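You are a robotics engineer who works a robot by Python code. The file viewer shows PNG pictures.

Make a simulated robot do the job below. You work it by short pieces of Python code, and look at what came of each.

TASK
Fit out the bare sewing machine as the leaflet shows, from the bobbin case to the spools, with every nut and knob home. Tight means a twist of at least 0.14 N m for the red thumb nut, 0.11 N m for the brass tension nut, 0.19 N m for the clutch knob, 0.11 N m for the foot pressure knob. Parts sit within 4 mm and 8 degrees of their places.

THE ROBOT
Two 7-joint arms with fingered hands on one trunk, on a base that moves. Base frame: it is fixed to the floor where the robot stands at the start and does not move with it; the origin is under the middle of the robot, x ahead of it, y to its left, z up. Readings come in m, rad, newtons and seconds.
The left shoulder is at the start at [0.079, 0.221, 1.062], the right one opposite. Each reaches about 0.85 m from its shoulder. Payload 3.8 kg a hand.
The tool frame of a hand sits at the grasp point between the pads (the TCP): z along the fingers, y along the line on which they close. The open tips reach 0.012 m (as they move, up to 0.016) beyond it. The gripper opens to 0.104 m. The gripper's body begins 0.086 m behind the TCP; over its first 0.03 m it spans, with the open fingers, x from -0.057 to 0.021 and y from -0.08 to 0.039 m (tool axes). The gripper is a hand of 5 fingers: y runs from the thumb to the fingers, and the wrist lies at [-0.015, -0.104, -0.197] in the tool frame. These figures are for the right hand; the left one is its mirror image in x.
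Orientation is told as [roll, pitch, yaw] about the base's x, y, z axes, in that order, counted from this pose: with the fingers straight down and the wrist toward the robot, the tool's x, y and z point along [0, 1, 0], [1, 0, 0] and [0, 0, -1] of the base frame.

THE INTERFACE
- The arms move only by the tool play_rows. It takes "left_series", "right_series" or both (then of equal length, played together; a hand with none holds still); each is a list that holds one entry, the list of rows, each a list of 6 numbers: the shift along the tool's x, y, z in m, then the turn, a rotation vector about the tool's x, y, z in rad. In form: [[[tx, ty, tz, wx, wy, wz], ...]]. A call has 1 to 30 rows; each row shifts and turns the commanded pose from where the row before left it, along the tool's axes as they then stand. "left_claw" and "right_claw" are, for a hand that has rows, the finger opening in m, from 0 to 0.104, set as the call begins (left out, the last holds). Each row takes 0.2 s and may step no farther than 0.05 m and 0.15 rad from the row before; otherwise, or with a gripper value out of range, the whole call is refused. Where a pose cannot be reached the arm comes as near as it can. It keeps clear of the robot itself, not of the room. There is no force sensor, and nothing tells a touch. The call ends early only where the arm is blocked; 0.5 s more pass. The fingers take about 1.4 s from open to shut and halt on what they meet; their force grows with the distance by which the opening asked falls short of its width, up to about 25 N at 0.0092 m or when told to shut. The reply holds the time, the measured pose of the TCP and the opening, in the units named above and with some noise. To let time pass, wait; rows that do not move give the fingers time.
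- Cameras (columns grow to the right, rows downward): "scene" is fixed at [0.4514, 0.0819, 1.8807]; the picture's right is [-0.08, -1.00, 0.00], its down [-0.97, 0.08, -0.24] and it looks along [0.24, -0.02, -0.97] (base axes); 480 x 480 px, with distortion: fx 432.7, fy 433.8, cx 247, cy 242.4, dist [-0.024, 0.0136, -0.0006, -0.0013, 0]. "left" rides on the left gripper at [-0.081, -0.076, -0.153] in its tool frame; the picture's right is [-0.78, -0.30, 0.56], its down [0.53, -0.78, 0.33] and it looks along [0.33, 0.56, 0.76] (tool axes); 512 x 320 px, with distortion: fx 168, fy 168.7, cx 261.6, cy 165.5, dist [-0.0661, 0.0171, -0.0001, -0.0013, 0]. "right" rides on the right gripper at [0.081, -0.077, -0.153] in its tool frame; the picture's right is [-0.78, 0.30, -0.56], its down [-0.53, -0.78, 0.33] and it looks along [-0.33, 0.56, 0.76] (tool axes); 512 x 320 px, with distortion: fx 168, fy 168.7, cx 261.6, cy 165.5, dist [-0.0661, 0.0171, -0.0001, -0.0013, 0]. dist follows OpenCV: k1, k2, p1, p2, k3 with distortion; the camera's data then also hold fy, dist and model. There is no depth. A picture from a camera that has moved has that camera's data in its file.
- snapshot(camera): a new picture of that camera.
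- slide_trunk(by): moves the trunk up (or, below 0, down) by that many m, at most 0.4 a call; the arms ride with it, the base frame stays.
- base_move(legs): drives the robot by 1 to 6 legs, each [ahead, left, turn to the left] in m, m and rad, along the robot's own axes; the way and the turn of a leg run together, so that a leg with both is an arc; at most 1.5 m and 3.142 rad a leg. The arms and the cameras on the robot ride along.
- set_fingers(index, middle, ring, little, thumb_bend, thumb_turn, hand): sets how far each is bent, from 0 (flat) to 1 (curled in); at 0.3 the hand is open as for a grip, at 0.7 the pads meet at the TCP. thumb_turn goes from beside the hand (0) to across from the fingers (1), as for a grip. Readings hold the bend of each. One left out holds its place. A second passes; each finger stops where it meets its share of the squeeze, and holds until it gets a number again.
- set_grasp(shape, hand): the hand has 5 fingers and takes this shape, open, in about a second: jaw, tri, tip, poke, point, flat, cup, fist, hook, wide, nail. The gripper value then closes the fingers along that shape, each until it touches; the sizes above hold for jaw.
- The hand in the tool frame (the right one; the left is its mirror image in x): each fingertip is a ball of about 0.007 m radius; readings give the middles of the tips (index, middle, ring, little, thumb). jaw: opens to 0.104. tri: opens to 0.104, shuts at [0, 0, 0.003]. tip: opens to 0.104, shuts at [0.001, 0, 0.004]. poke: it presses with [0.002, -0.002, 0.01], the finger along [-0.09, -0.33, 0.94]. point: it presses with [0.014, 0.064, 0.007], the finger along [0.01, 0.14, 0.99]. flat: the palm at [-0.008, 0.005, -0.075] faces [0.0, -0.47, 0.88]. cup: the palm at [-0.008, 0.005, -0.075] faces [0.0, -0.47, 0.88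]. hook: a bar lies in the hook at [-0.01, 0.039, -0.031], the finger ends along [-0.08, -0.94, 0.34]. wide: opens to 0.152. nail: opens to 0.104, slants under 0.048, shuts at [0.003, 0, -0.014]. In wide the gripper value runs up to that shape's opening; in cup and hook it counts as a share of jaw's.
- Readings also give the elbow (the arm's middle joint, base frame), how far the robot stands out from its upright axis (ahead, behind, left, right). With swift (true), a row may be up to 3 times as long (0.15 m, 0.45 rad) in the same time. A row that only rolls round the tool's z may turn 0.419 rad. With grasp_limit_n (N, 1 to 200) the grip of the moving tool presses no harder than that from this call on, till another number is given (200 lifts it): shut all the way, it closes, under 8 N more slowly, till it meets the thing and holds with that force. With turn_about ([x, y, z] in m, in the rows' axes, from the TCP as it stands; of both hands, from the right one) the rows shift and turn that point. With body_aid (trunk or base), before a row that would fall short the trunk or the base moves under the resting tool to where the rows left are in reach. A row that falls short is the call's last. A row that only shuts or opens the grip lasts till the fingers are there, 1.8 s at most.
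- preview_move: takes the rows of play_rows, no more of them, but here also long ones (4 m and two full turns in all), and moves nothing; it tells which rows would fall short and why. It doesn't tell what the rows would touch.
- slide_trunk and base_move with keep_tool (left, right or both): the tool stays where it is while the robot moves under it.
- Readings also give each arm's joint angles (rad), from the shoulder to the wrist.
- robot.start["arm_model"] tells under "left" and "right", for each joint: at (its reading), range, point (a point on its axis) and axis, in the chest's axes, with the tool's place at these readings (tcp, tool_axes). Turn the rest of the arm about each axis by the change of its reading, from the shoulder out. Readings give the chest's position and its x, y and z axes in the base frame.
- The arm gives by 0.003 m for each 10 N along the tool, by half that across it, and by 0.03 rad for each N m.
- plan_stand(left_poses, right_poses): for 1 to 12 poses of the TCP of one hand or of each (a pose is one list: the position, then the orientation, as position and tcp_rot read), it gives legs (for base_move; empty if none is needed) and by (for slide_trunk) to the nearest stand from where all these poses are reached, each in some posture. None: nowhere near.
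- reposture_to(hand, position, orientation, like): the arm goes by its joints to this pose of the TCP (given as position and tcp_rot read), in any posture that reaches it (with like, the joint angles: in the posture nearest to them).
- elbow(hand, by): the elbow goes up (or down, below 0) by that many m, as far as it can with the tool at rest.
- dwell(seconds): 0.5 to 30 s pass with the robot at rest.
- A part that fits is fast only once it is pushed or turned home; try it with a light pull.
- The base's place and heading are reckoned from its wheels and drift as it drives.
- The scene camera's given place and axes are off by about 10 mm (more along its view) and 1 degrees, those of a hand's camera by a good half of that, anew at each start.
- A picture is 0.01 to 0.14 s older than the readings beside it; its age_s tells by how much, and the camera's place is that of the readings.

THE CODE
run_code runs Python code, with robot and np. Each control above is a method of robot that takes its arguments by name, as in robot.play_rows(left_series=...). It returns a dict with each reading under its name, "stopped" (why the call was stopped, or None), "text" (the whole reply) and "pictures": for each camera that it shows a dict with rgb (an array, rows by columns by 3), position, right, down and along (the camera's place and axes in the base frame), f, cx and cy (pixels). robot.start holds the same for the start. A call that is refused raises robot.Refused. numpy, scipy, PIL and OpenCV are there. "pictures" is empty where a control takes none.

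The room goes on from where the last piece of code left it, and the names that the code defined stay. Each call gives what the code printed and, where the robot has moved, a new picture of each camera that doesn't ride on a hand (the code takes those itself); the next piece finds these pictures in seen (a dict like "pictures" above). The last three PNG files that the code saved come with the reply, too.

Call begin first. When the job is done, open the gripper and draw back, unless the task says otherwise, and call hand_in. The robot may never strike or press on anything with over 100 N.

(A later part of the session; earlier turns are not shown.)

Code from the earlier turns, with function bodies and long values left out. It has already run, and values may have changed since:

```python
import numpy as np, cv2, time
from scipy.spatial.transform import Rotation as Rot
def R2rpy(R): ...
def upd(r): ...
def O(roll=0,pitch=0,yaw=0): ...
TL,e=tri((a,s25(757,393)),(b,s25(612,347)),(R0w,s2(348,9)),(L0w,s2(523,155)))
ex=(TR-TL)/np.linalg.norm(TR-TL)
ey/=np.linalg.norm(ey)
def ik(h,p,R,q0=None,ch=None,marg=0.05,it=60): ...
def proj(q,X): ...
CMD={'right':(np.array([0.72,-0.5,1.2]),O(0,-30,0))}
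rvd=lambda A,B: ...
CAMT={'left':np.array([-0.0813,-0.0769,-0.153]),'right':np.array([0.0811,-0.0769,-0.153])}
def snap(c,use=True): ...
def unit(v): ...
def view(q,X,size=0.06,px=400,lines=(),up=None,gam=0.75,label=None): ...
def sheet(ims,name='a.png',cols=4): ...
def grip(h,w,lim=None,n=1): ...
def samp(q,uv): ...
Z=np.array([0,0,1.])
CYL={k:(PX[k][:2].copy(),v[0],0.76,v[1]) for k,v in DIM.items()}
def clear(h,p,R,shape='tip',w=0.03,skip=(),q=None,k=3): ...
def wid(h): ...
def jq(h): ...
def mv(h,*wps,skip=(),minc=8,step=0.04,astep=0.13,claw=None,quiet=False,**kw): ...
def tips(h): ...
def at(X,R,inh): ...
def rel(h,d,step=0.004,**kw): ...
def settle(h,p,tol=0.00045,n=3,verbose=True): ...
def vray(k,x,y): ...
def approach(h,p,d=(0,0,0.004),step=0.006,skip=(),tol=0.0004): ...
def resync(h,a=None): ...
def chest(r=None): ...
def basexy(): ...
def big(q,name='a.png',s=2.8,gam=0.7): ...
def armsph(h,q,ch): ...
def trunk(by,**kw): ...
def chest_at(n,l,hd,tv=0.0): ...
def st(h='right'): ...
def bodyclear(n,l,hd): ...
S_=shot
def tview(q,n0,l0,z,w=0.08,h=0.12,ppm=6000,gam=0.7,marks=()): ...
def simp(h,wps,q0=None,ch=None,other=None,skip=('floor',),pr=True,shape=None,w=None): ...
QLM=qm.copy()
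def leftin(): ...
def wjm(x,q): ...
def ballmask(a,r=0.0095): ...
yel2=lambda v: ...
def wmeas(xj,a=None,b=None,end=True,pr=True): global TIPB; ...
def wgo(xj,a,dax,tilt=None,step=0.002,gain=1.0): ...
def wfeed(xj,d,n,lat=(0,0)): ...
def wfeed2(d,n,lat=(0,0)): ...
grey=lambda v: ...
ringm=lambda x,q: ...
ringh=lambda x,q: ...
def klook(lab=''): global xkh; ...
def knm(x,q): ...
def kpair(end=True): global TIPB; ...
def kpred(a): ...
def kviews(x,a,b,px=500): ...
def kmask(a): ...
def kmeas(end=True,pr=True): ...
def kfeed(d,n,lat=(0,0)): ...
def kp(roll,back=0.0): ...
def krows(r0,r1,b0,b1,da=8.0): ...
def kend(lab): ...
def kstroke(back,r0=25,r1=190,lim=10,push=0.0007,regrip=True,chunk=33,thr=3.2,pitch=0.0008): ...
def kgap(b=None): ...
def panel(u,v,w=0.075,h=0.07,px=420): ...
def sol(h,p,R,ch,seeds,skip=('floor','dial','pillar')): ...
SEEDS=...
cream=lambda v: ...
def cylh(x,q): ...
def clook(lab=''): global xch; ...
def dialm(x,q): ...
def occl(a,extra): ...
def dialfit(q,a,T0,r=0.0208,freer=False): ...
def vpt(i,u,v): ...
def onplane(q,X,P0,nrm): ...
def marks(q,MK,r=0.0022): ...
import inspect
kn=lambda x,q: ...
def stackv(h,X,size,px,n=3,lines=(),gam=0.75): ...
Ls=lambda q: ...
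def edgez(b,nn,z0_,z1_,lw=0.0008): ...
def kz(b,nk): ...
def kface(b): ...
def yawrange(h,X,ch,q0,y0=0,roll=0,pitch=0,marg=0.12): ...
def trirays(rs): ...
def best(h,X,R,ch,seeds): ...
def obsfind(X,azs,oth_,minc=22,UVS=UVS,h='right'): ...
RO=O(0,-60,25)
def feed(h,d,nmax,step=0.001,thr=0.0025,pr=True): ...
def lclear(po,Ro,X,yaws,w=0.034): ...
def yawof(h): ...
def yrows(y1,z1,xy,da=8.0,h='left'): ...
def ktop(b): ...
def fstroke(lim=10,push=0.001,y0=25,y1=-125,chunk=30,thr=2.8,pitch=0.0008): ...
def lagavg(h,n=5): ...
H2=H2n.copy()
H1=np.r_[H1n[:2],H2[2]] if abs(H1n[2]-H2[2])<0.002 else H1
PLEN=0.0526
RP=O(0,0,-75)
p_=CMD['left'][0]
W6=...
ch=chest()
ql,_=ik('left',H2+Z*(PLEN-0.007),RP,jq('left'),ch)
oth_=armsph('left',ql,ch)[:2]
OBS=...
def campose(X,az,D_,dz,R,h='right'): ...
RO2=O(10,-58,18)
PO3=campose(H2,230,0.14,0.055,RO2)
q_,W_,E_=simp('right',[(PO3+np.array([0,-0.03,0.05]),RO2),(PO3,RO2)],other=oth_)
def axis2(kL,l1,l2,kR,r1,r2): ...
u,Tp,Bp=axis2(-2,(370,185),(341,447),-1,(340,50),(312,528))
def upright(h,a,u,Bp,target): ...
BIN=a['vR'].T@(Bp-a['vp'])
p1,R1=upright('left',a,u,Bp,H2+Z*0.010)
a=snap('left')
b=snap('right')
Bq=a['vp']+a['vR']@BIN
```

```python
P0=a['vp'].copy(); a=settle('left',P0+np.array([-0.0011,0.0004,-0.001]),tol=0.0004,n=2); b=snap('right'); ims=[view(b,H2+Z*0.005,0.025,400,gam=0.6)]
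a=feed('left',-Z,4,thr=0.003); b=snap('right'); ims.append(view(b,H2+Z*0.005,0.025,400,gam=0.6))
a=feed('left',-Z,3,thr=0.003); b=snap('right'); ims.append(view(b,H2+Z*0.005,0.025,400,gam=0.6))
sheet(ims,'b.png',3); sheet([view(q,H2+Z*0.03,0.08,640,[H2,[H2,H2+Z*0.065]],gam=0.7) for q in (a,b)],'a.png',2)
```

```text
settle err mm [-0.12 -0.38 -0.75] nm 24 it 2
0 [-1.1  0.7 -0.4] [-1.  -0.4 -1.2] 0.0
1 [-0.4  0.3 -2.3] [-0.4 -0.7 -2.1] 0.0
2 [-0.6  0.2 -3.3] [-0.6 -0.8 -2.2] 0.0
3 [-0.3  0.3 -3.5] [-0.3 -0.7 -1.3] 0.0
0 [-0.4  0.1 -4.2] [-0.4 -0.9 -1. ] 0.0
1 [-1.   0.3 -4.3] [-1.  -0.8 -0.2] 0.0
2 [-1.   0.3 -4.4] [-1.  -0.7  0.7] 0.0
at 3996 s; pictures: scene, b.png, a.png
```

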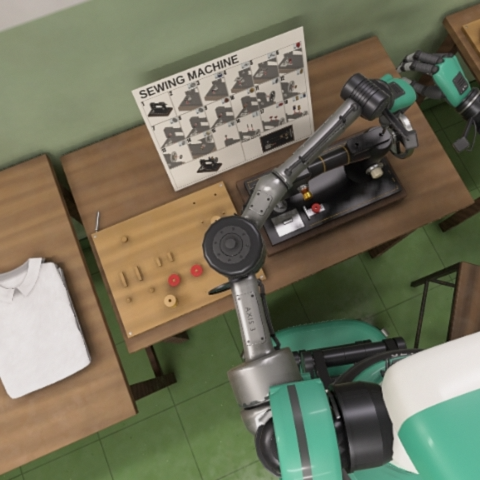

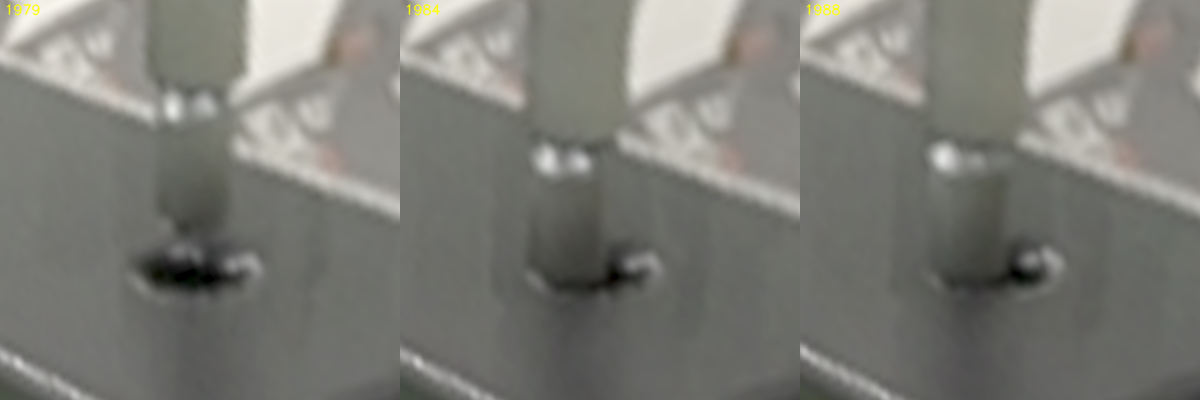

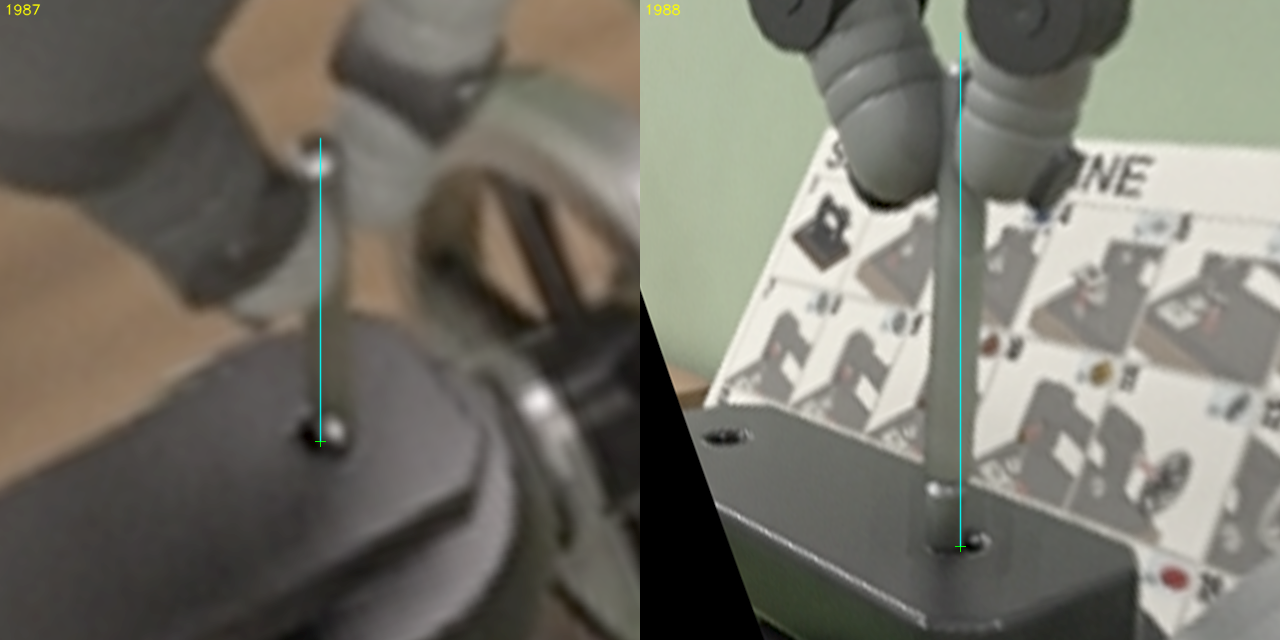

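```python
rel('left',Z*0.0042,step=0.0007); ims=[]; ims2=[]
for i in range(4):
    b=snap('right'); a=snap('left'); ims.append(view(b,H2+Z*0.005,0.025,350,gam=0.6)); ims2.append(view(a,H2+Z*0.005,0.025,350,gam=0.6)); print(((a['vp']-P0)*1e3).round(1))
    if i<3: upd(robot.dwell(seconds=0.5+0.07*i))
sheet(ims+ims2,'b.png',4); print(tips('left')[[0,4]].round(4))
```

```text
[-0.9  0.3 -3.6]
[-0.7  0.1 -3.5]
[-0.7  0.1 -3.4]
[-0.7  0.1 -3.4]
[[-0.002   0.0076  0.005 ]
 [-0.0009 -0.0095  0.0033]]
at 3999 s; pictures: scene, b.png
```

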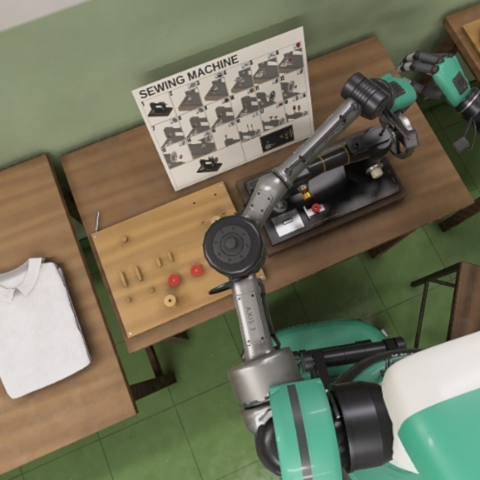

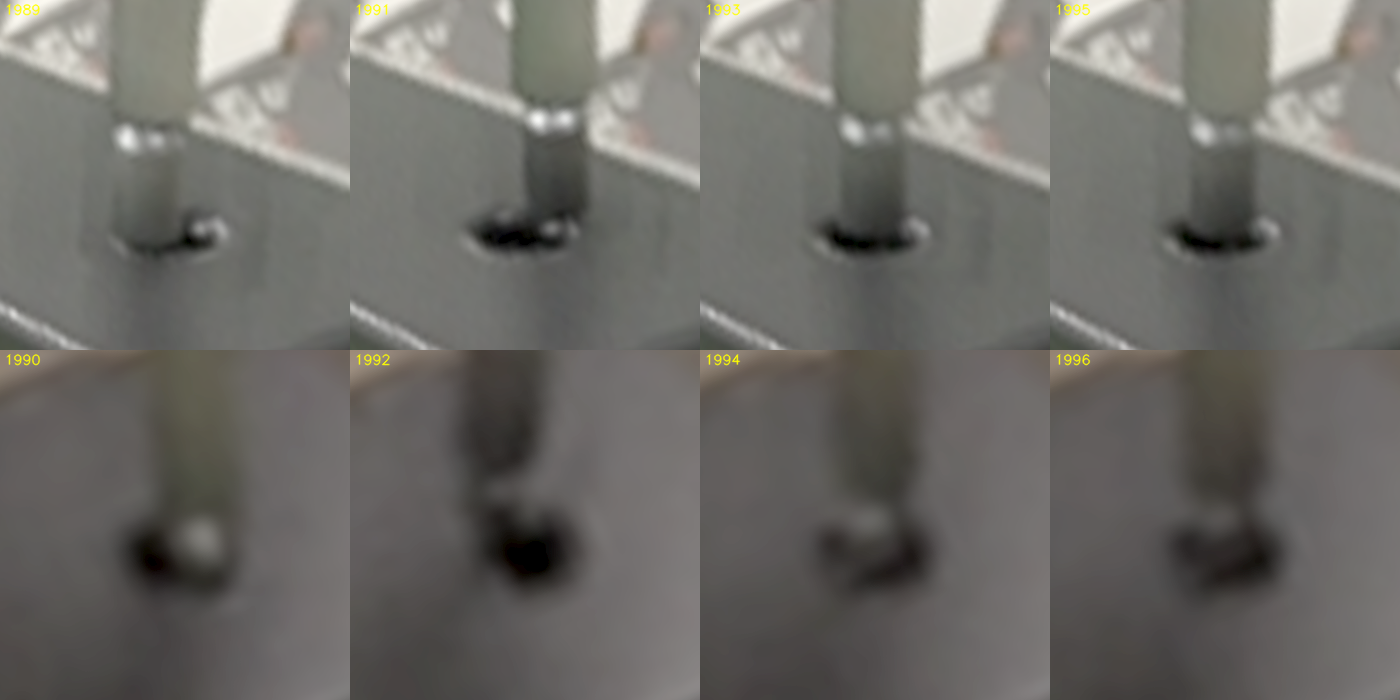

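```python
rel('left',-Z*0.005,step=0.0005); a=snap('left'); b=snap('right'); print(((a['vp']-P0)*1e3).round(1),((a['vp']-CMD['left'][0])*1e3).round(1)); ims=[view(b,H2+Z*0.005,0.025,400,gam=0.6),view(a,H2+Z*0.005,0.025,400,gam=0.6)]
sheet(ims,'b.png',2)
```

```text
[-1.  -0.1 -5.9] [-1.  -1.1  0.1]
at 4002 s; pictures: scene, b.png
```

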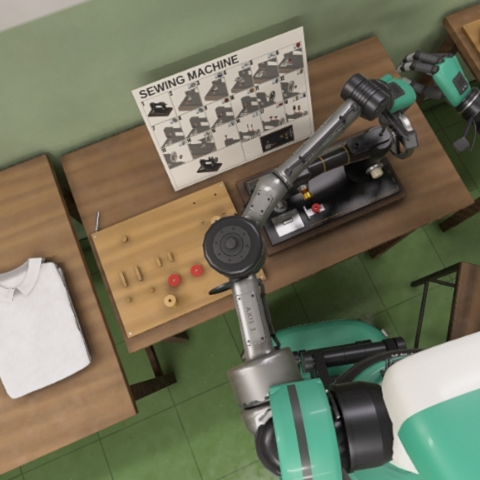

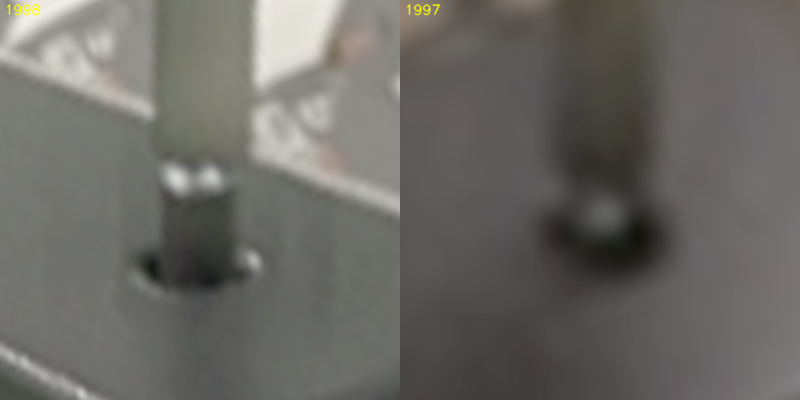

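```python
a=feed('left',-Z,4,thr=0.0016); b=snap('right'); ims=[view(b,H2+Z*0.005,0.025,400,gam=0.6)]
if -(a['vp']-CMD['left'][0])@-Z<0.0016: a=feed('left',-Z,5,thr=0.0018); b=snap('right'); ims.append(view(b,H2+Z*0.005,0.025,400,gam=0.6))
sheet(ims,'b.png',len(ims)); sheet([view(q,H2+Z*0.03,0.08,640,[H2,[H2,H2+Z*0.065]],gam=0.7) for q in (a,b)],'a.png',2)
```

```text
0 [-0.8  0.2 -6.7] [-0.8 -0.9  0.3] 0.0
1 [-1.2 -0.2 -7.6] [-1.2 -1.2  0.3] 0.0
2 [-1.2 -0.1 -7.9] [-1.2 -1.2  1.1] 0.0
3 [-1.6 -0.4 -8. ] [-1.5 -1.4  2. ] 0.0
at 4003 s; pictures: scene, b.png, a.png
```

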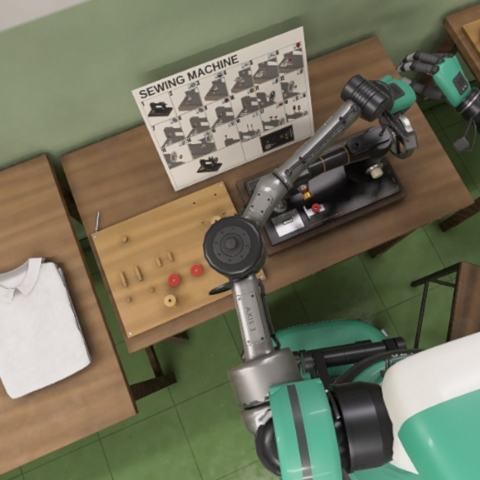

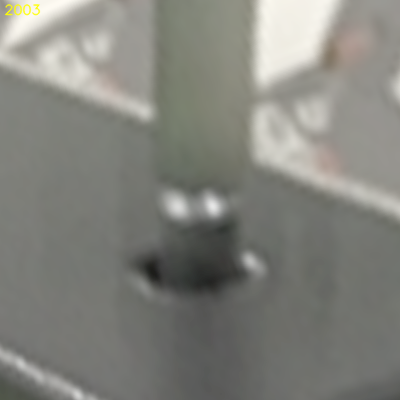

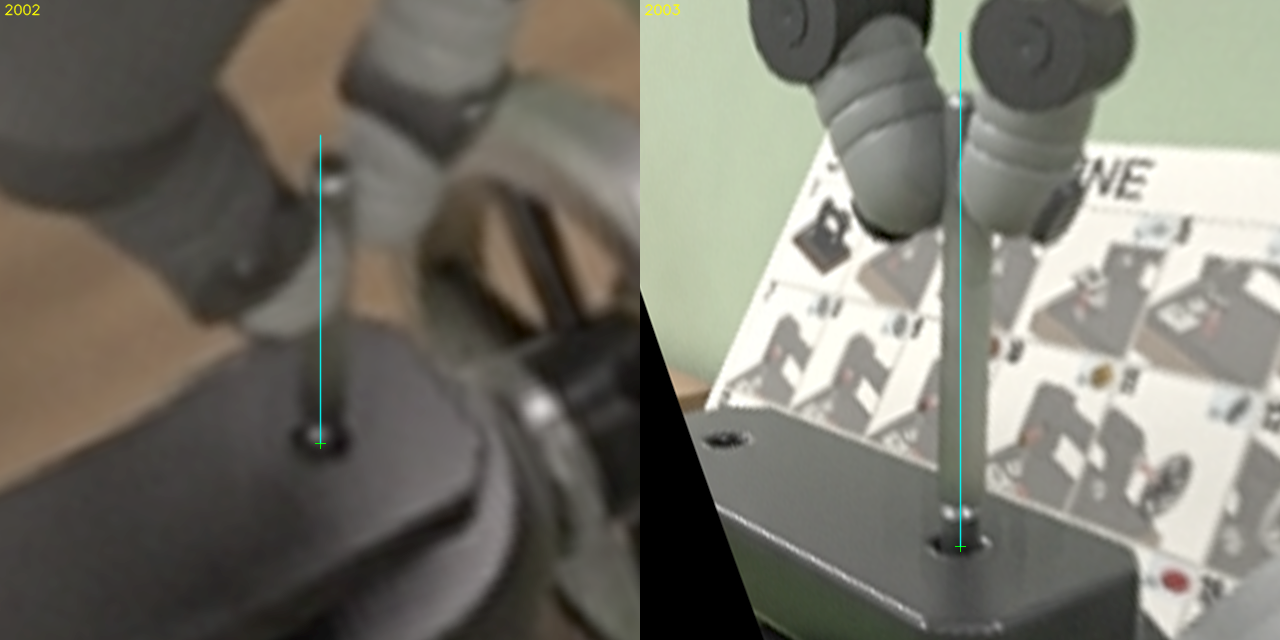

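```python
def shoulder(b,Hh,z0=-0.002,z1=0.012):
    d=Hh-b['position']; d[2]=0; d=unit(d); s=np.cross(d,Z); zs=np.arange(z0,z1,0.0001)
    v=np.mean([samp(b,proj(b,np.array([Hh-d*0.0022+s*t+Z*z for z in zs]))).astype(float).mean(1) for t in (-0.0012,-0.0006,0,0.0006,0.0012)],0)
    i=v.argmax(); w=np.clip(v-(v.max()+np.median(v))/2,0,None)*(np.abs(np.arange(len(v))-i)<15); return round(float((zs*w).sum()/w.sum())*1e3,2),round(float(v.max()-np.median(v)))
print(shoulder(S_(1998),H2),shoulder(b,H2)); s0=shoulder(b,H2)[0]; zh=a['vp'][2]; ims=[]
for i in range(8):
    rel('left',-Z*0.0005+(np.array([0.0004,0.0003,0]) if i<2 else 0),step=0.001); a=snap('left'); b=snap('right'); s=shoulder(b,H2); off=(a['vp']-CMD['left'][0])*1e3
    slip=(zh-a['vp'][2])*1e3-(s0-s[0]); print(i,((a['vp']-P0)*1e3).round(1),off.round(1),s,'slip %.1f'%slip,tips('left')[[0,4]].round(4).tolist())
    if slip>0.9 or off[2]>3.3: break
sheet([view(q,H2+Z*0.03,0.08,640,[H2,[H2,H2+Z*0.065]],gam=0.7) for q in (a,b)],'a.png',2)
```

```text
(7.23, 92) (5.43, 92)
0 [-1.   0.3 -9.5] [-1.4 -1.1  1. ] (4.84, 46) slip 0.9 [[-0.002, 0.0076, 0.005], [-0.0009, -0.0095, 0.0033]]
1 [-0.2  0.8 -9.8] [-1.  -0.9  1.2] (4.73, 58) slip 1.1 [[-0.002, 0.0076, 0.005], [-0.0009, -0.0095, 0.0033]]
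at 4004 s; pictures: scene, a.png
```

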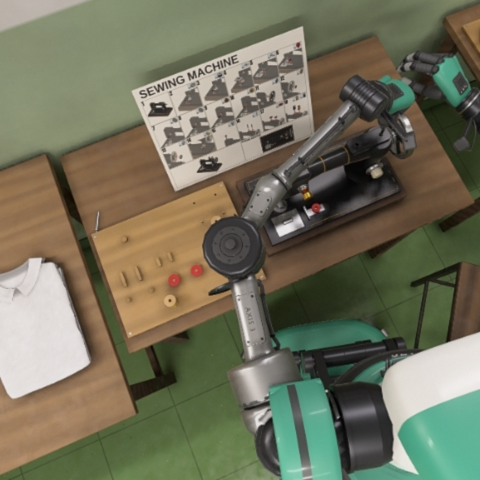

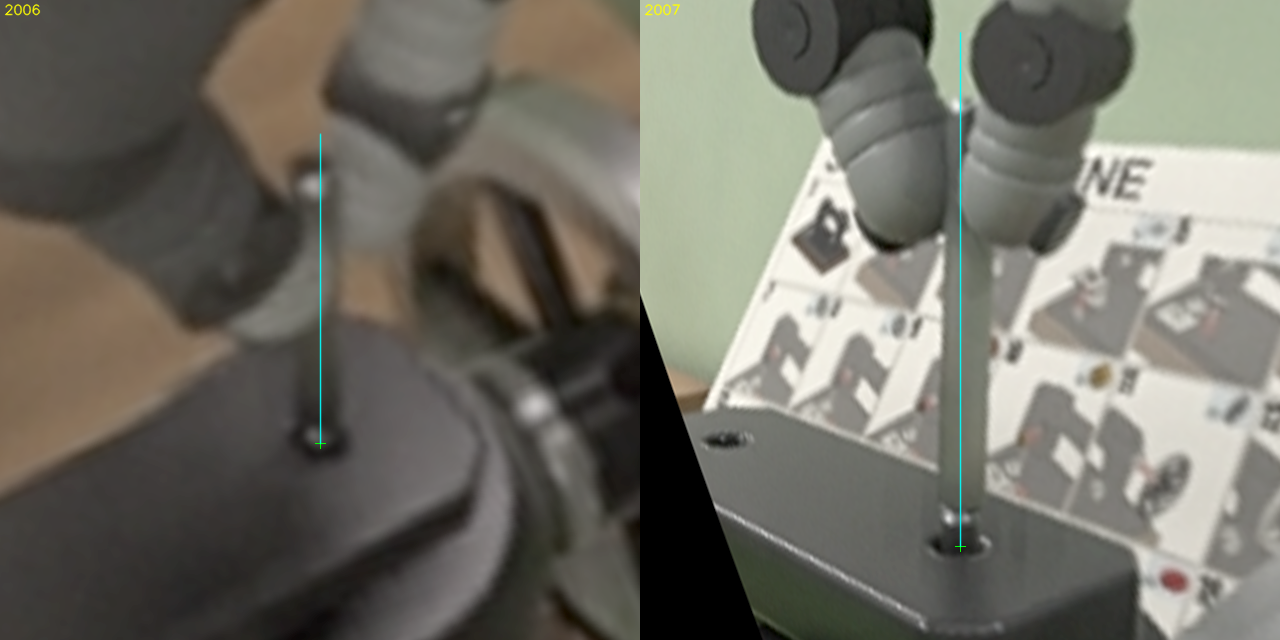

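```python
grip('left',0.0,9,2); a=snap('left'); b=snap('right'); s0=shoulder(b,H2)[0]; zh=a['vp'][2]; print(s0,tips('left')[[0,4]].round(4).tolist()); ims=[view(b,H2+Z*0.03,0.08,560,[H2,[H2,H2+Z*0.065]],gam=0.7)]
for i in range(10):
    rel('left',-Z*0.0006,step=0.001); a=snap('left'); b=snap('right'); s=shoulder(b,H2); off=(a['vp']-CMD['left'][0])*1e3
    slip=(zh-a['vp'][2])*1e3-(s0-s[0]); print(i,((a['vp']-P0)*1e3).round(1),off.round(1),s,'slip %.1f'%slip,tips('left')[[0,4]].round(4).tolist())
    if slip>1.2 or off[2]>3.3: break
sheet(ims+[view(q,H2+Z*0.03,0.08,560,[H2,[H2,H2+Z*0.065]],gam=0.7) for q in (b,a)],'a.png',3)
```

```text
4.71 [[-0.001, 0.007, 0.0051], [-0.0001, -0.0083, 0.0017]]
0 [ -0.4   0.6 -10.2] [-1.2 -1.1  1.3] (4.7, 65) slip 0.1 [[-0.001, 0.007, 0.0051], [-0.0001, -0.0083, 0.0017]]
1 [ -1.    0.  -10.3] [-1.7 -1.6  1.8] (4.7, 76) slip 0.2 [[-0.001, 0.007, 0.0051], [-0.0001, -0.0083, 0.0017]]
2 [  0.2   0.2 -10.5] [-0.5 -1.4  2.3] (4.63, 59) slip 0.3 [[-0.001, 0.007, 0.0051], [-0.0001, -0.0083, 0.0017]]
3 [  0.    0.1 -10.6] [-0.8 -1.6  2.8] (4.62, 65) slip 0.3 [[-0.001, 0.007, 0.0051], [-0.0001, -0.0083, 0.0017]]
4 [ -0.5   0.1 -11.1] [-1.2 -1.6  2.9] (4.36, 85) slip 0.6 [[-0.001, 0.007, 0.0051], [-0.0001, -0.0083, 0.0017]]
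5 [ -0.6  -0.  -11.2] [-1.4 -1.6  3.4] (4.34, 76) slip 0.7 [[-0.001, 0.007, 0.0051], [-0.0001, -0.0083, 0.0017]]
at 4008 s; pictures: scene, a.png
```

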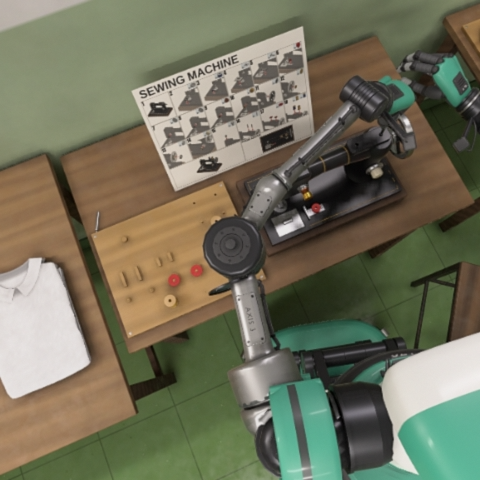

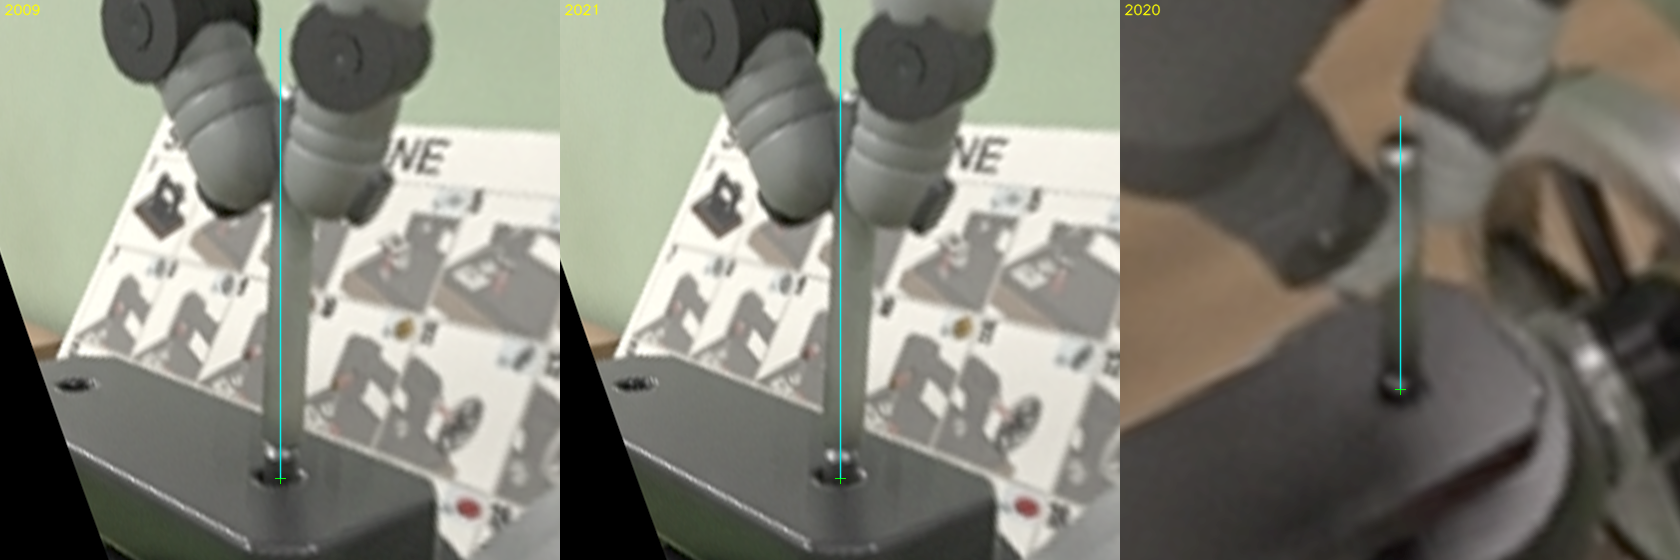

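```python
s0=s[0]; zh=a['vp'][2]
for i in range(8):
    rel('left',-Z*0.0005,step=0.001); a=snap('left'); b=snap('right'); s=shoulder(b,H2); off=(a['vp']-CMD['left'][0])*1e3
    slip=(zh-a['vp'][2])*1e3-(s0-s[0]); print(i,((a['vp']-P0)*1e3).round(1),off.round(1),s,'slip %.1f'%slip,tips('left')[[0,4]].round(4).tolist())
    if slip>1.0 or off[2]>5.0 or s[0]<2: break
sheet([view(q,H2+Z*0.03,0.08,560,[H2,[H2,H2+Z*0.065]],gam=0.7) for q in (b,a)]+[view(b,H2+Z*0.005,0.025,560,gam=0.6)],'a.png',3)
```

```text
0 [ -1.    0.3 -11.6] [-1.8 -1.4  3.5] (4.23, 41) slip 0.3 [[-0.001, 0.007, 0.0051], [-0.0001, -0.0083, 0.0017]]
1 [ -0.1  -0.6 -13.3] [-0.8 -2.3  2.2] (2.53, 69) slip 0.3 [[-0.001, 0.007, 0.0051], [-0.0001, -0.0083, 0.0017]]
2 [ -0.8  -0.  -13.4] [-1.6 -1.7  2.6] (2.31, 105) slip 0.2 [[-0.001, 0.007, 0.0051], [-0.0001, -0.0083, 0.0017]]
3 [ -0.5   0.3 -14.6] [-1.3 -1.3  2. ] (1.68, 49) slip 0.7 [[-0.001, 0.007, 0.0051], [-0.0001, -0.0083, 0.0017]]
at 4009 s; pictures: scene, a.png
```

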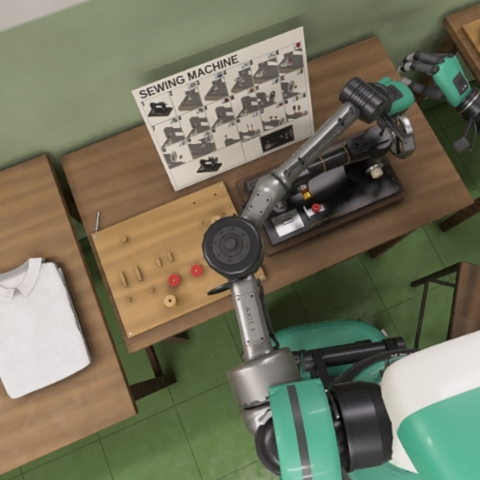

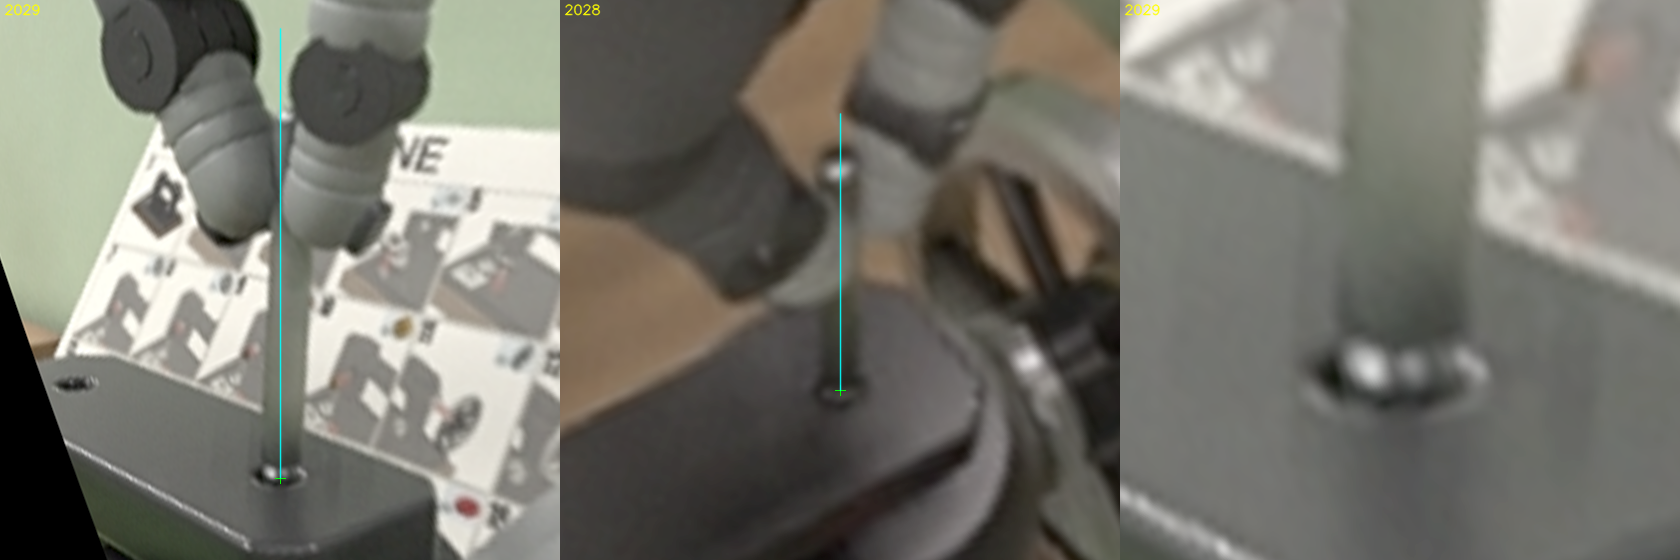

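```python
def ptop(b,Hh):
    zs=np.arange(0.044,0.062,0.0001); d=Hh-b['position']; d[2]=0; d=unit(d); s=np.cross(d,Z)
    v=np.max([samp(b,proj(b,np.array([Hh+s*t+Z*z for z in zs]))).astype(float).mean(1) for t in (-0.001,0,0.001,0.002)],0); i=v.argmax(); return round(float(zs[i])*1e3,1)
for i in range(12):
    rel('left',-Z*0.0006,step=0.001); a=snap('left'); b=snap('right'); off=(a['vp']-CMD['left'][0])*1e3
    print(i,((a['vp']-P0)*1e3).round(1),off.round(1),ptop(b,H2))
    if off[2]>4.6: break
ims=[view(b,H2+Z*0.005,0.025,400,gam=0.6)]
for i in range(7):
    rel('left',Z*0.0012,step=0.0012); a=snap('left'); b=snap('right'); off=(a['vp']-CMD['left'][0])*1e3
    print('up',i,((a['vp']-P0)*1e3).round(1),off.round(1),ptop(b,H2))
    if off[2]<-3.0: break
ims.append(view(b,H2+Z*0.005,0.025,400,gam=0.6)); ims.append(view(b,H2+Z*0.03,0.08,400,[H2,[H2,H2+Z*0.065]],gam=0.7)); sheet(ims,'a.png',3)
```

```text
0 [ -0.6   0.3 -14.8] [-1.3 -1.3  2.3] 52.8
1 [ -0.3  -0.6 -15.1] [-1.  -2.2  2.6] 52.3
2 [ -0.4  -0.7 -15.8] [-1.1 -2.4  2.5] 51.8
3 [ -0.4  -0.8 -16.1] [-1.2 -2.4  2.8] 52.3
4 [ -0.2  -0.3 -16.6] [-1.  -2.   2.9] 52.0
5 [  0.2  -0.6 -16.7] [-0.6 -2.2  3.4] 51.9
6 [ -0.1   0.  -17.2] [-0.9 -1.6  3.6] 52.1
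7 [ -0.1  -0.1 -17.2] [-0.8 -1.8  4.1] 52.1
8 [ -0.1  -0.2 -17.3] [-0.9 -1.8  4.7] 52.1
up 0 [ -1.1  -0.2 -17.4] [-1.9 -1.9  3.4] 52.3
up 1 [ -0.7  -0.5 -17.1] [-1.5 -2.2  2.5] 52.3
up 2 [ -0.2  -0.3 -17.2] [-0.9 -2.   1.2] 50.9
up 3 [ -0.2   0.  -16.9] [-1.  -1.6  0.3] 52.2
up 4 [  0.2  -0.2 -16.4] [-0.6 -1.8 -0.4] 52.3
up 5 [  0.1  -0.2 -16.2] [-0.6 -1.9 -1.5] 52.3
up 6 [  0.1  -0.3 -15.9] [-0.7 -1.9 -2.3] 52.2
at 4017 s; pictures: scene, a.png
```

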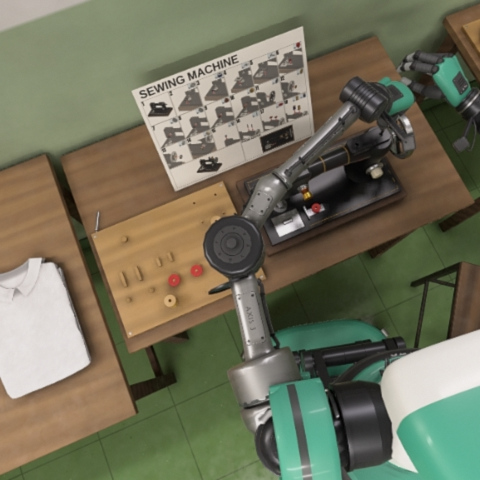

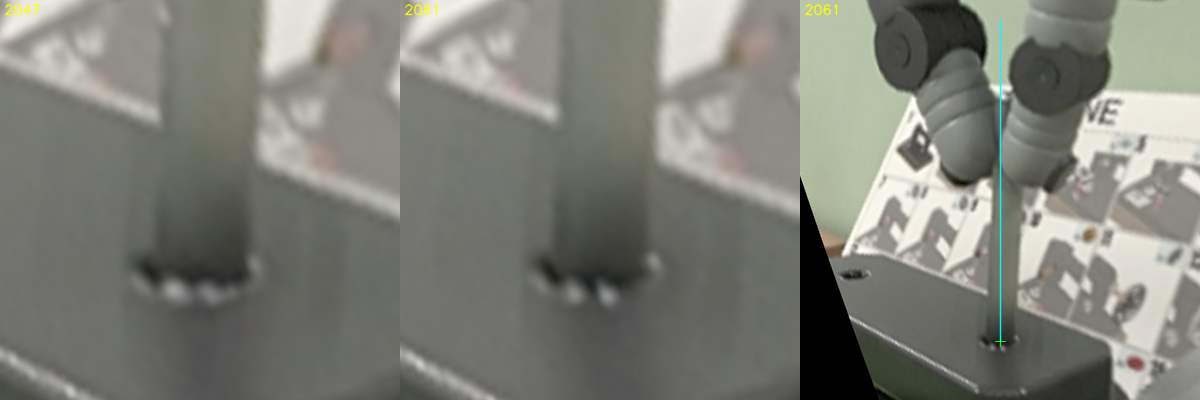

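```python
rel('left',-Z*0.0025,step=0.0012); grip('left',0.018,200,3); resync('left'); rel('left',Z*0.05,step=0.006)
CYL['pinM2']=(H2[:2].copy(),0.003,0.99,1.046)
a=snap('left'); b=snap('right'); sheet([view(q,H2+Z*0.025,0.08,500,[H2,[H2,H2+Z*0.065]],gam=0.7) for q in (b,a)],'a.png',2)
NAILC=np.array([-0.0026,-0.001,-0.0095])
def RL(al,tilt=0):
    z=np.array([np.cos(np.radians(al)),np.sin(np.radians(al)),0]); x=-Z; return np.c_[x,np.cross(z,x),z]
ch=chest()
for al in (10,-10,-25,-40,-55):
    R=RL(al); p=at(H1+Z*0.043,R,NAILC); s_=sol('left',p,R,ch,SEEDS['left']+[QLM,[1.5,0.2,-1.3,1.5,-1.5,1.3,0],[1.2,0.2,-1.0,1.5,1.5,-1.4,1.5],[1.2,0.2,-1.0,1.5,0,-1.4,2.5]])
    print(al,clear('left',p,R,'tip',0.004,k=2),s_[:2])
R=O(0,0,66); p=at([0.943,0.1515,0.7625],R,NAILC); print(clear('left',p,R,'tip',0.016,k=3),sol('left',p,R,ch,SEEDS['left']+[QLM])[:3])
```

```text
10 [(5.2, 'top', 'little'), (16.5, 'arm', 'little')] []
-10 [(3.2, 'top', 'little'), (14.0, 'arm', 'little')] []
-25 [(-0.1, 'top', 'little'), (8.3, 'arm', 'little')] [((148, 'wheelM'), 91, array([ 1.91, -0.21, -2.27,  1.48, -2.52,  1.86,  0.74]), array([ 0.56, -0.23,  1.22])), ((146, 'table'), 36, array([ 0.78, -0.07, -1.1 ,  1.48, -1.01, -1.65,  2.88]), array([ 0.49, -0.17,  0.96]))]
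-40 [(-1.2, 'top', 'little'), (4.4, 'arm', 'little')] [((153, 'top'), 98, array([ 1.96, -0.06, -2.31,  1.7 , -2.74,  1.71,  0.77]), array([ 0.58, -0.19,  1.24])), ((137, 'board'), 68, array([ 0.79,  0.15, -1.14,  1.7 , -0.85, -1.45,  2.88]), array([ 0.51, -0.11,  0.96]))]
-55 [(3.2, 'top', 'little'), (3.6, 'arm', 'little')] [((122, 'tnut'), 94, array([ 0.78,  0.33, -1.12,  1.84, -0.71, -1.17,  2.88]), array([ 0.52, -0.06,  0.96])), ((123, 'tnut'), 68, array([ 0.64,  0.25, -0.98,  1.84, -0.78, -1.08,  2.77]), array([ 0.49, -0.07,  0.94]))]
[(-18.0, 'table', 'index'), (12.0, 'apron', 'index'), (14.1, 'side', 'little')] []
at 4022 s; pictures: scene, a.png
```

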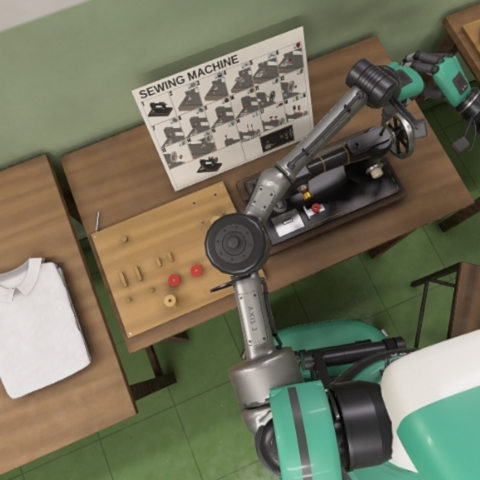

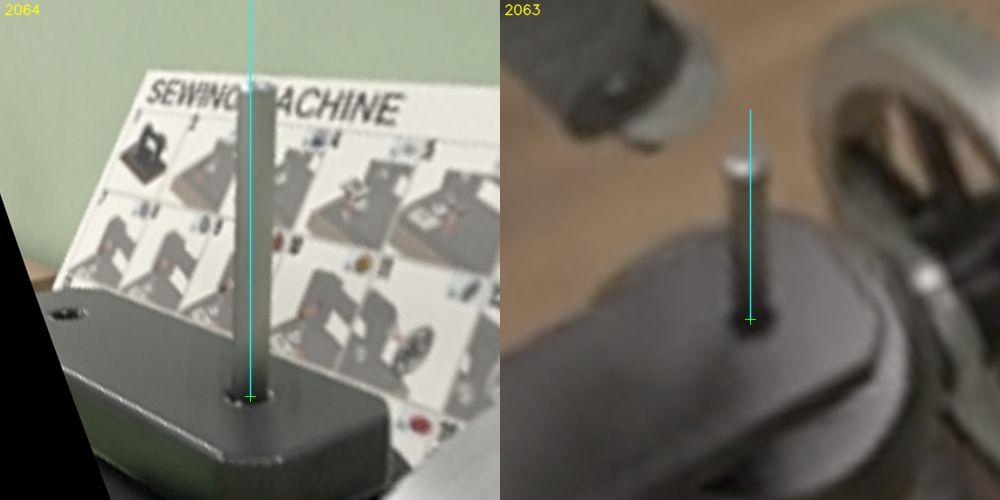

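```python
bx,by,bt=basexy(); bt=np.degrees(bt); print(TL,TL+ex*0.425,TL+ey*0.3)
for tv in (0.25,0.18,0.12,0.06):
    ch=chest_at(bx,by,bt,tv)
    print(tv,'pick',yawrange('left',np.array([0.924,0.16,0.755]),ch,QLM,20),'edge',yawrange('left',np.array([0.89,0.08,0.77]),ch,QLM,20),'hi',yawrange('left',np.array([0.90,0.08,0.90]),ch,QLM,20))
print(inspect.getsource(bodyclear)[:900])
```

```text
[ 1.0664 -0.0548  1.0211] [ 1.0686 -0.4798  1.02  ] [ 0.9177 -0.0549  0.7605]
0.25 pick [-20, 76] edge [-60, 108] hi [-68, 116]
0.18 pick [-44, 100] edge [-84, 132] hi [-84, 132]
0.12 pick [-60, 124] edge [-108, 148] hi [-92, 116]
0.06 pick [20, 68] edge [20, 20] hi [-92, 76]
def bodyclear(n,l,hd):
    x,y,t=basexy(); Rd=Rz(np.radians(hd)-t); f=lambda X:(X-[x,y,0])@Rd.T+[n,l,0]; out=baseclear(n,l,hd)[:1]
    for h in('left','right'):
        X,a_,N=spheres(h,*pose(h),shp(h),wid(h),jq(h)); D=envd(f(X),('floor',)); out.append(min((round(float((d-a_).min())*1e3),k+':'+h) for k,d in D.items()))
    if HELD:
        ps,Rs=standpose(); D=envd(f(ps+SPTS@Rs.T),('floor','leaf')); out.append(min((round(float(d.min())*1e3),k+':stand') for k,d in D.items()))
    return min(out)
at 4022 s; pictures: none, as the robot has not moved
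```

```python
mv('right',(PO3+np.array([-0.02,-0.04,0.08]),RO2),(np.array([0.76,-0.72,1.20]),RO2),minc=20,quiet=True)
mv('left',(np.array([0.77,-0.47,1.12]),O(0,0,-65)),(np.array([0.80,-0.20,1.10]),O(0,0,-40)),(np.array([0.88,0.06,1.0]),O(0,0,0)),minc=20,quiet=True); st('left')
trunk(-0.07); st('left'); st('right')
upd(robot.set_grasp(shape='nail',hand='left')); grip('left',0.016,200,2); print(tips('left').round(4),wid('left'))
PM=np.array([0.9235,0.160,0.7625])
W7=[(PM+np.array([-0.01,-0.03,0.09]),O(0,0,30)),(PM+Z*0.035,O(0,0,66))]
q_,W_,E_=simp('left',W7)
```

```text
[0.879 0.062 0.999] [ 0.1 -0.2  0.2] [ 1.64  1.43 -1.47  1.58  1.27 -1.04  0.49] elb [0.46 0.18 1.18] [(208, 'wpeg', 'mid'), (216, 'board', 'index')] 1.1834
trunk (np.float64(0.0213), np.float64(1.113), np.float64(10.87)) [-0.185, 0.272] stands [0.67, 0.391, 0.567, 0.557]
[0.878 0.061 0.932] [ 0.1 -0.3  0.1] [ 1.03  1.48 -0.72  1.67  1.23 -1.1   0.49] elb [0.46 0.19 1.09] [(142, 'wpeg', 'mid'), (148, 'board', 'index')] 1.113
[ 0.761 -0.72   1.132] [ 10.1 -58.3  18.4] [ 1.61  1.31 -1.28  1.57 -0.1   0.49  1.79] elb [ 0.25 -0.8   1.1 ] [(158, 'wheelM', 'thumb'), (175, 'knobM', 'thumb')] 1.113
[[-0.0031  0.0149 -0.0141]
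 [ 0.0081 -0.0042 -0.0473]
 [ 0.0253 -0.0069 -0.0561]
 [ 0.0355 -0.0077 -0.0614]
 [-0.0021 -0.0157 -0.015 ]] 0.0166
[0.914 0.13  0.852] [ 0.  0. 30.] e 0.0000 dq 0.07 [ 1.    1.31 -0.8   1.43  0.88 -1.16  0.95] elb [0.49 0.17 1.05] (68, 'wpeg') chest 288 other 999
[0.924 0.16  0.798] [ 0.  0. 66.] e 0.0000 dq 0.08 [ 1.08  1.04 -0.84  1.11  0.59 -1.42  1.43] elb [0.54 0.12 1.02] (18, 'board') chest 254 other 999
at 4032 s; pictures: scene
```

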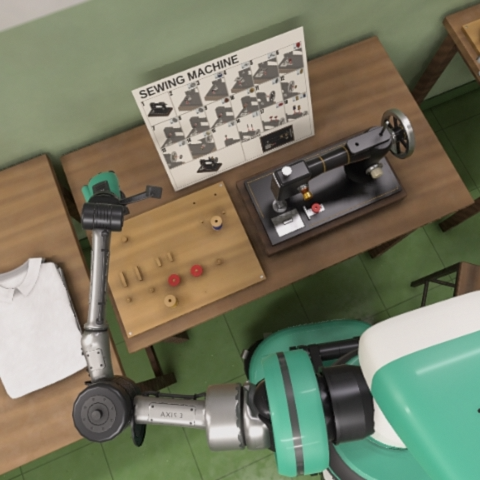

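```python
qs=[]
mv('left',W7[0],(PM+Z*0.03,O(0,0,0)),minc=8,quiet=True); qs.append(snap('left'))
for y in (35,70): mv('left',(PM+Z*0.03,O(0,0,y)),minc=8,quiet=True); qs.append(snap('left'))
print([q['nm'] for q in qs],[((q['vp']-PM-Z*0.03)*1e3).round(1) for q in qs]); st('left')
sheet([tview(q,0.92,0.16,0.7625,w=0.09,h=0.10,ppm=6000) for q in qs],'a.png',3); big(qs[2],'b.png')
```

```text
[0, 0, 0] [array([ 0.2,  0.5, -0.9]), array([ 0.3, -0.2, -1.5]), array([ 0.4,  0.1, -1.5])]
[0.925 0.16  0.791] [ 0.1  0.2 69.8] [ 1.11  1.02 -0.85  1.07  0.57 -1.46  1.48] elb [0.55 0.11 1.01] [(12, 'board', 'ring'), (19, 'side', 'ring')] 1.1089
at 4038 s; pictures: scene, a.png, b.png
```

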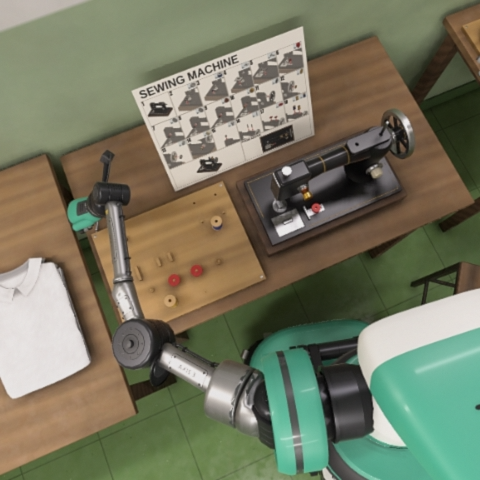

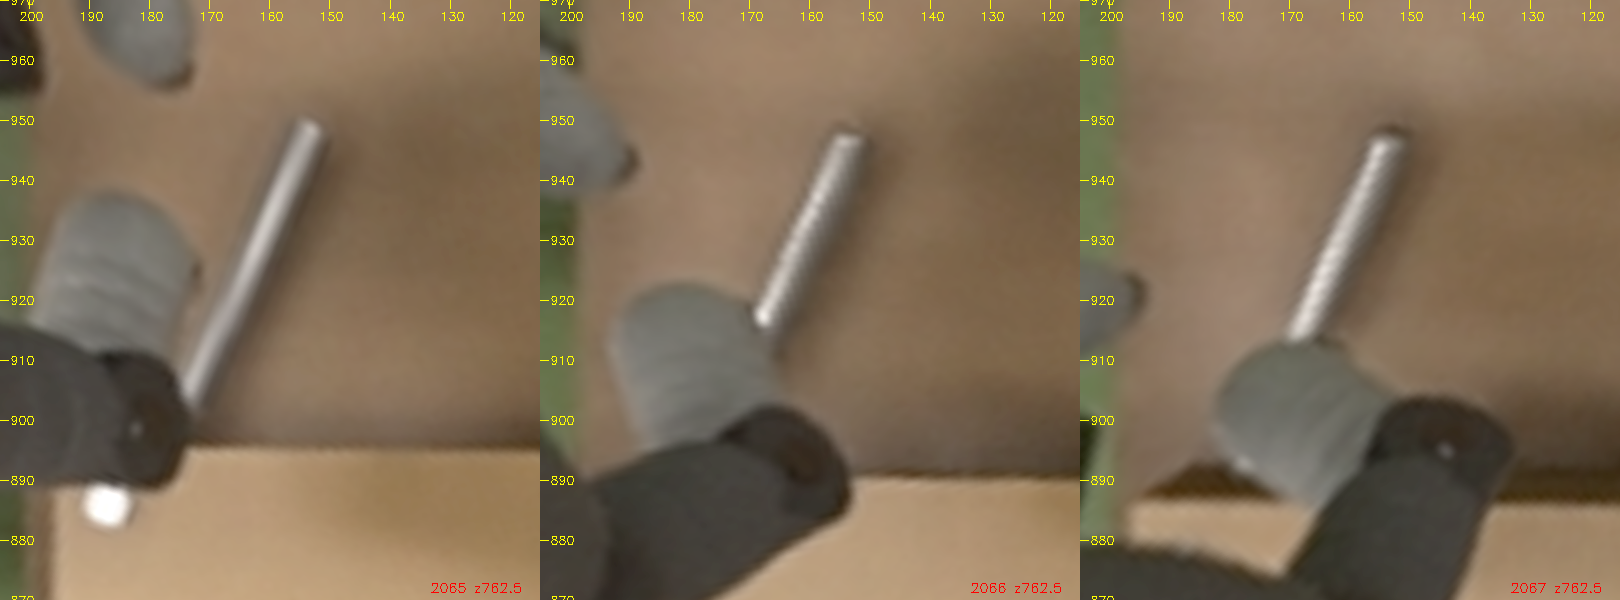

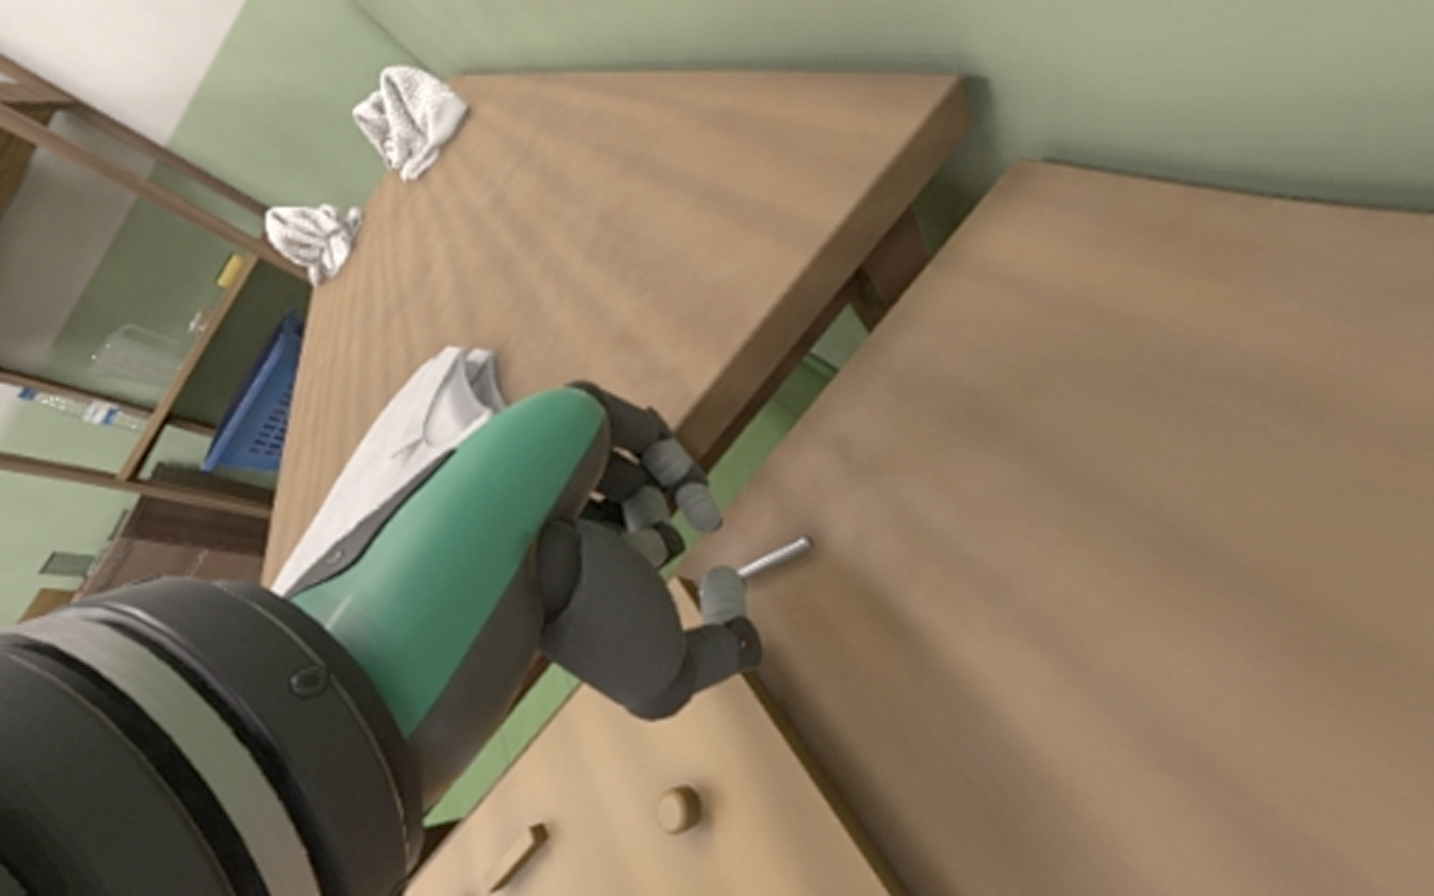

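```python
D1=np.array([0.9495,0.1527,0.7625]); u1=unit([0.9165-0.9495,0.1665-0.1527,0]); yaw1=np.degrees(np.arctan2(u1[1],u1[0]))-90; print(yaw1)
RN=O(0,0,yaw1); G1=D1+u1*0.020; NC=np.array([-0.0026,-0.0004,-0.0065])
pN=at(np.r_[G1[:2],0.760],RN,NC); print(pN,clear('left',pN,RN,'tip',0.016,k=4))
mv('left',(pN+Z*0.03,RN),minc=4,quiet=True); a=approach('left',pN+Z*0.008,d=(0,0,0.005),step=0.005)
tp=a['vp']+tips('left')@a['vR'].T
sheet([view(a,G1,0.06,600,[[D1,D1+u1*0.059],tp[0],tp[4]],gam=0.8),tview(a,G1[0],G1[1],0.7625,w=0.075,h=0.075,ppm=8000,marks=[G1,D1,D1+u1*0.04])[:600,:600]],'a.png',2)
```

```text
67.30620505490765
[0.9288 0.1618 0.7535] [(-17.5, 'table', 'index'), (6.5, 'side', 'little'), (12.2, 'board', 'ring'), (12.5, 'apron', 'index')]
settle err mm [ 0.07 -0.37 -0.12] nm 0 it 1
at 4041 s; pictures: scene, a.png
```

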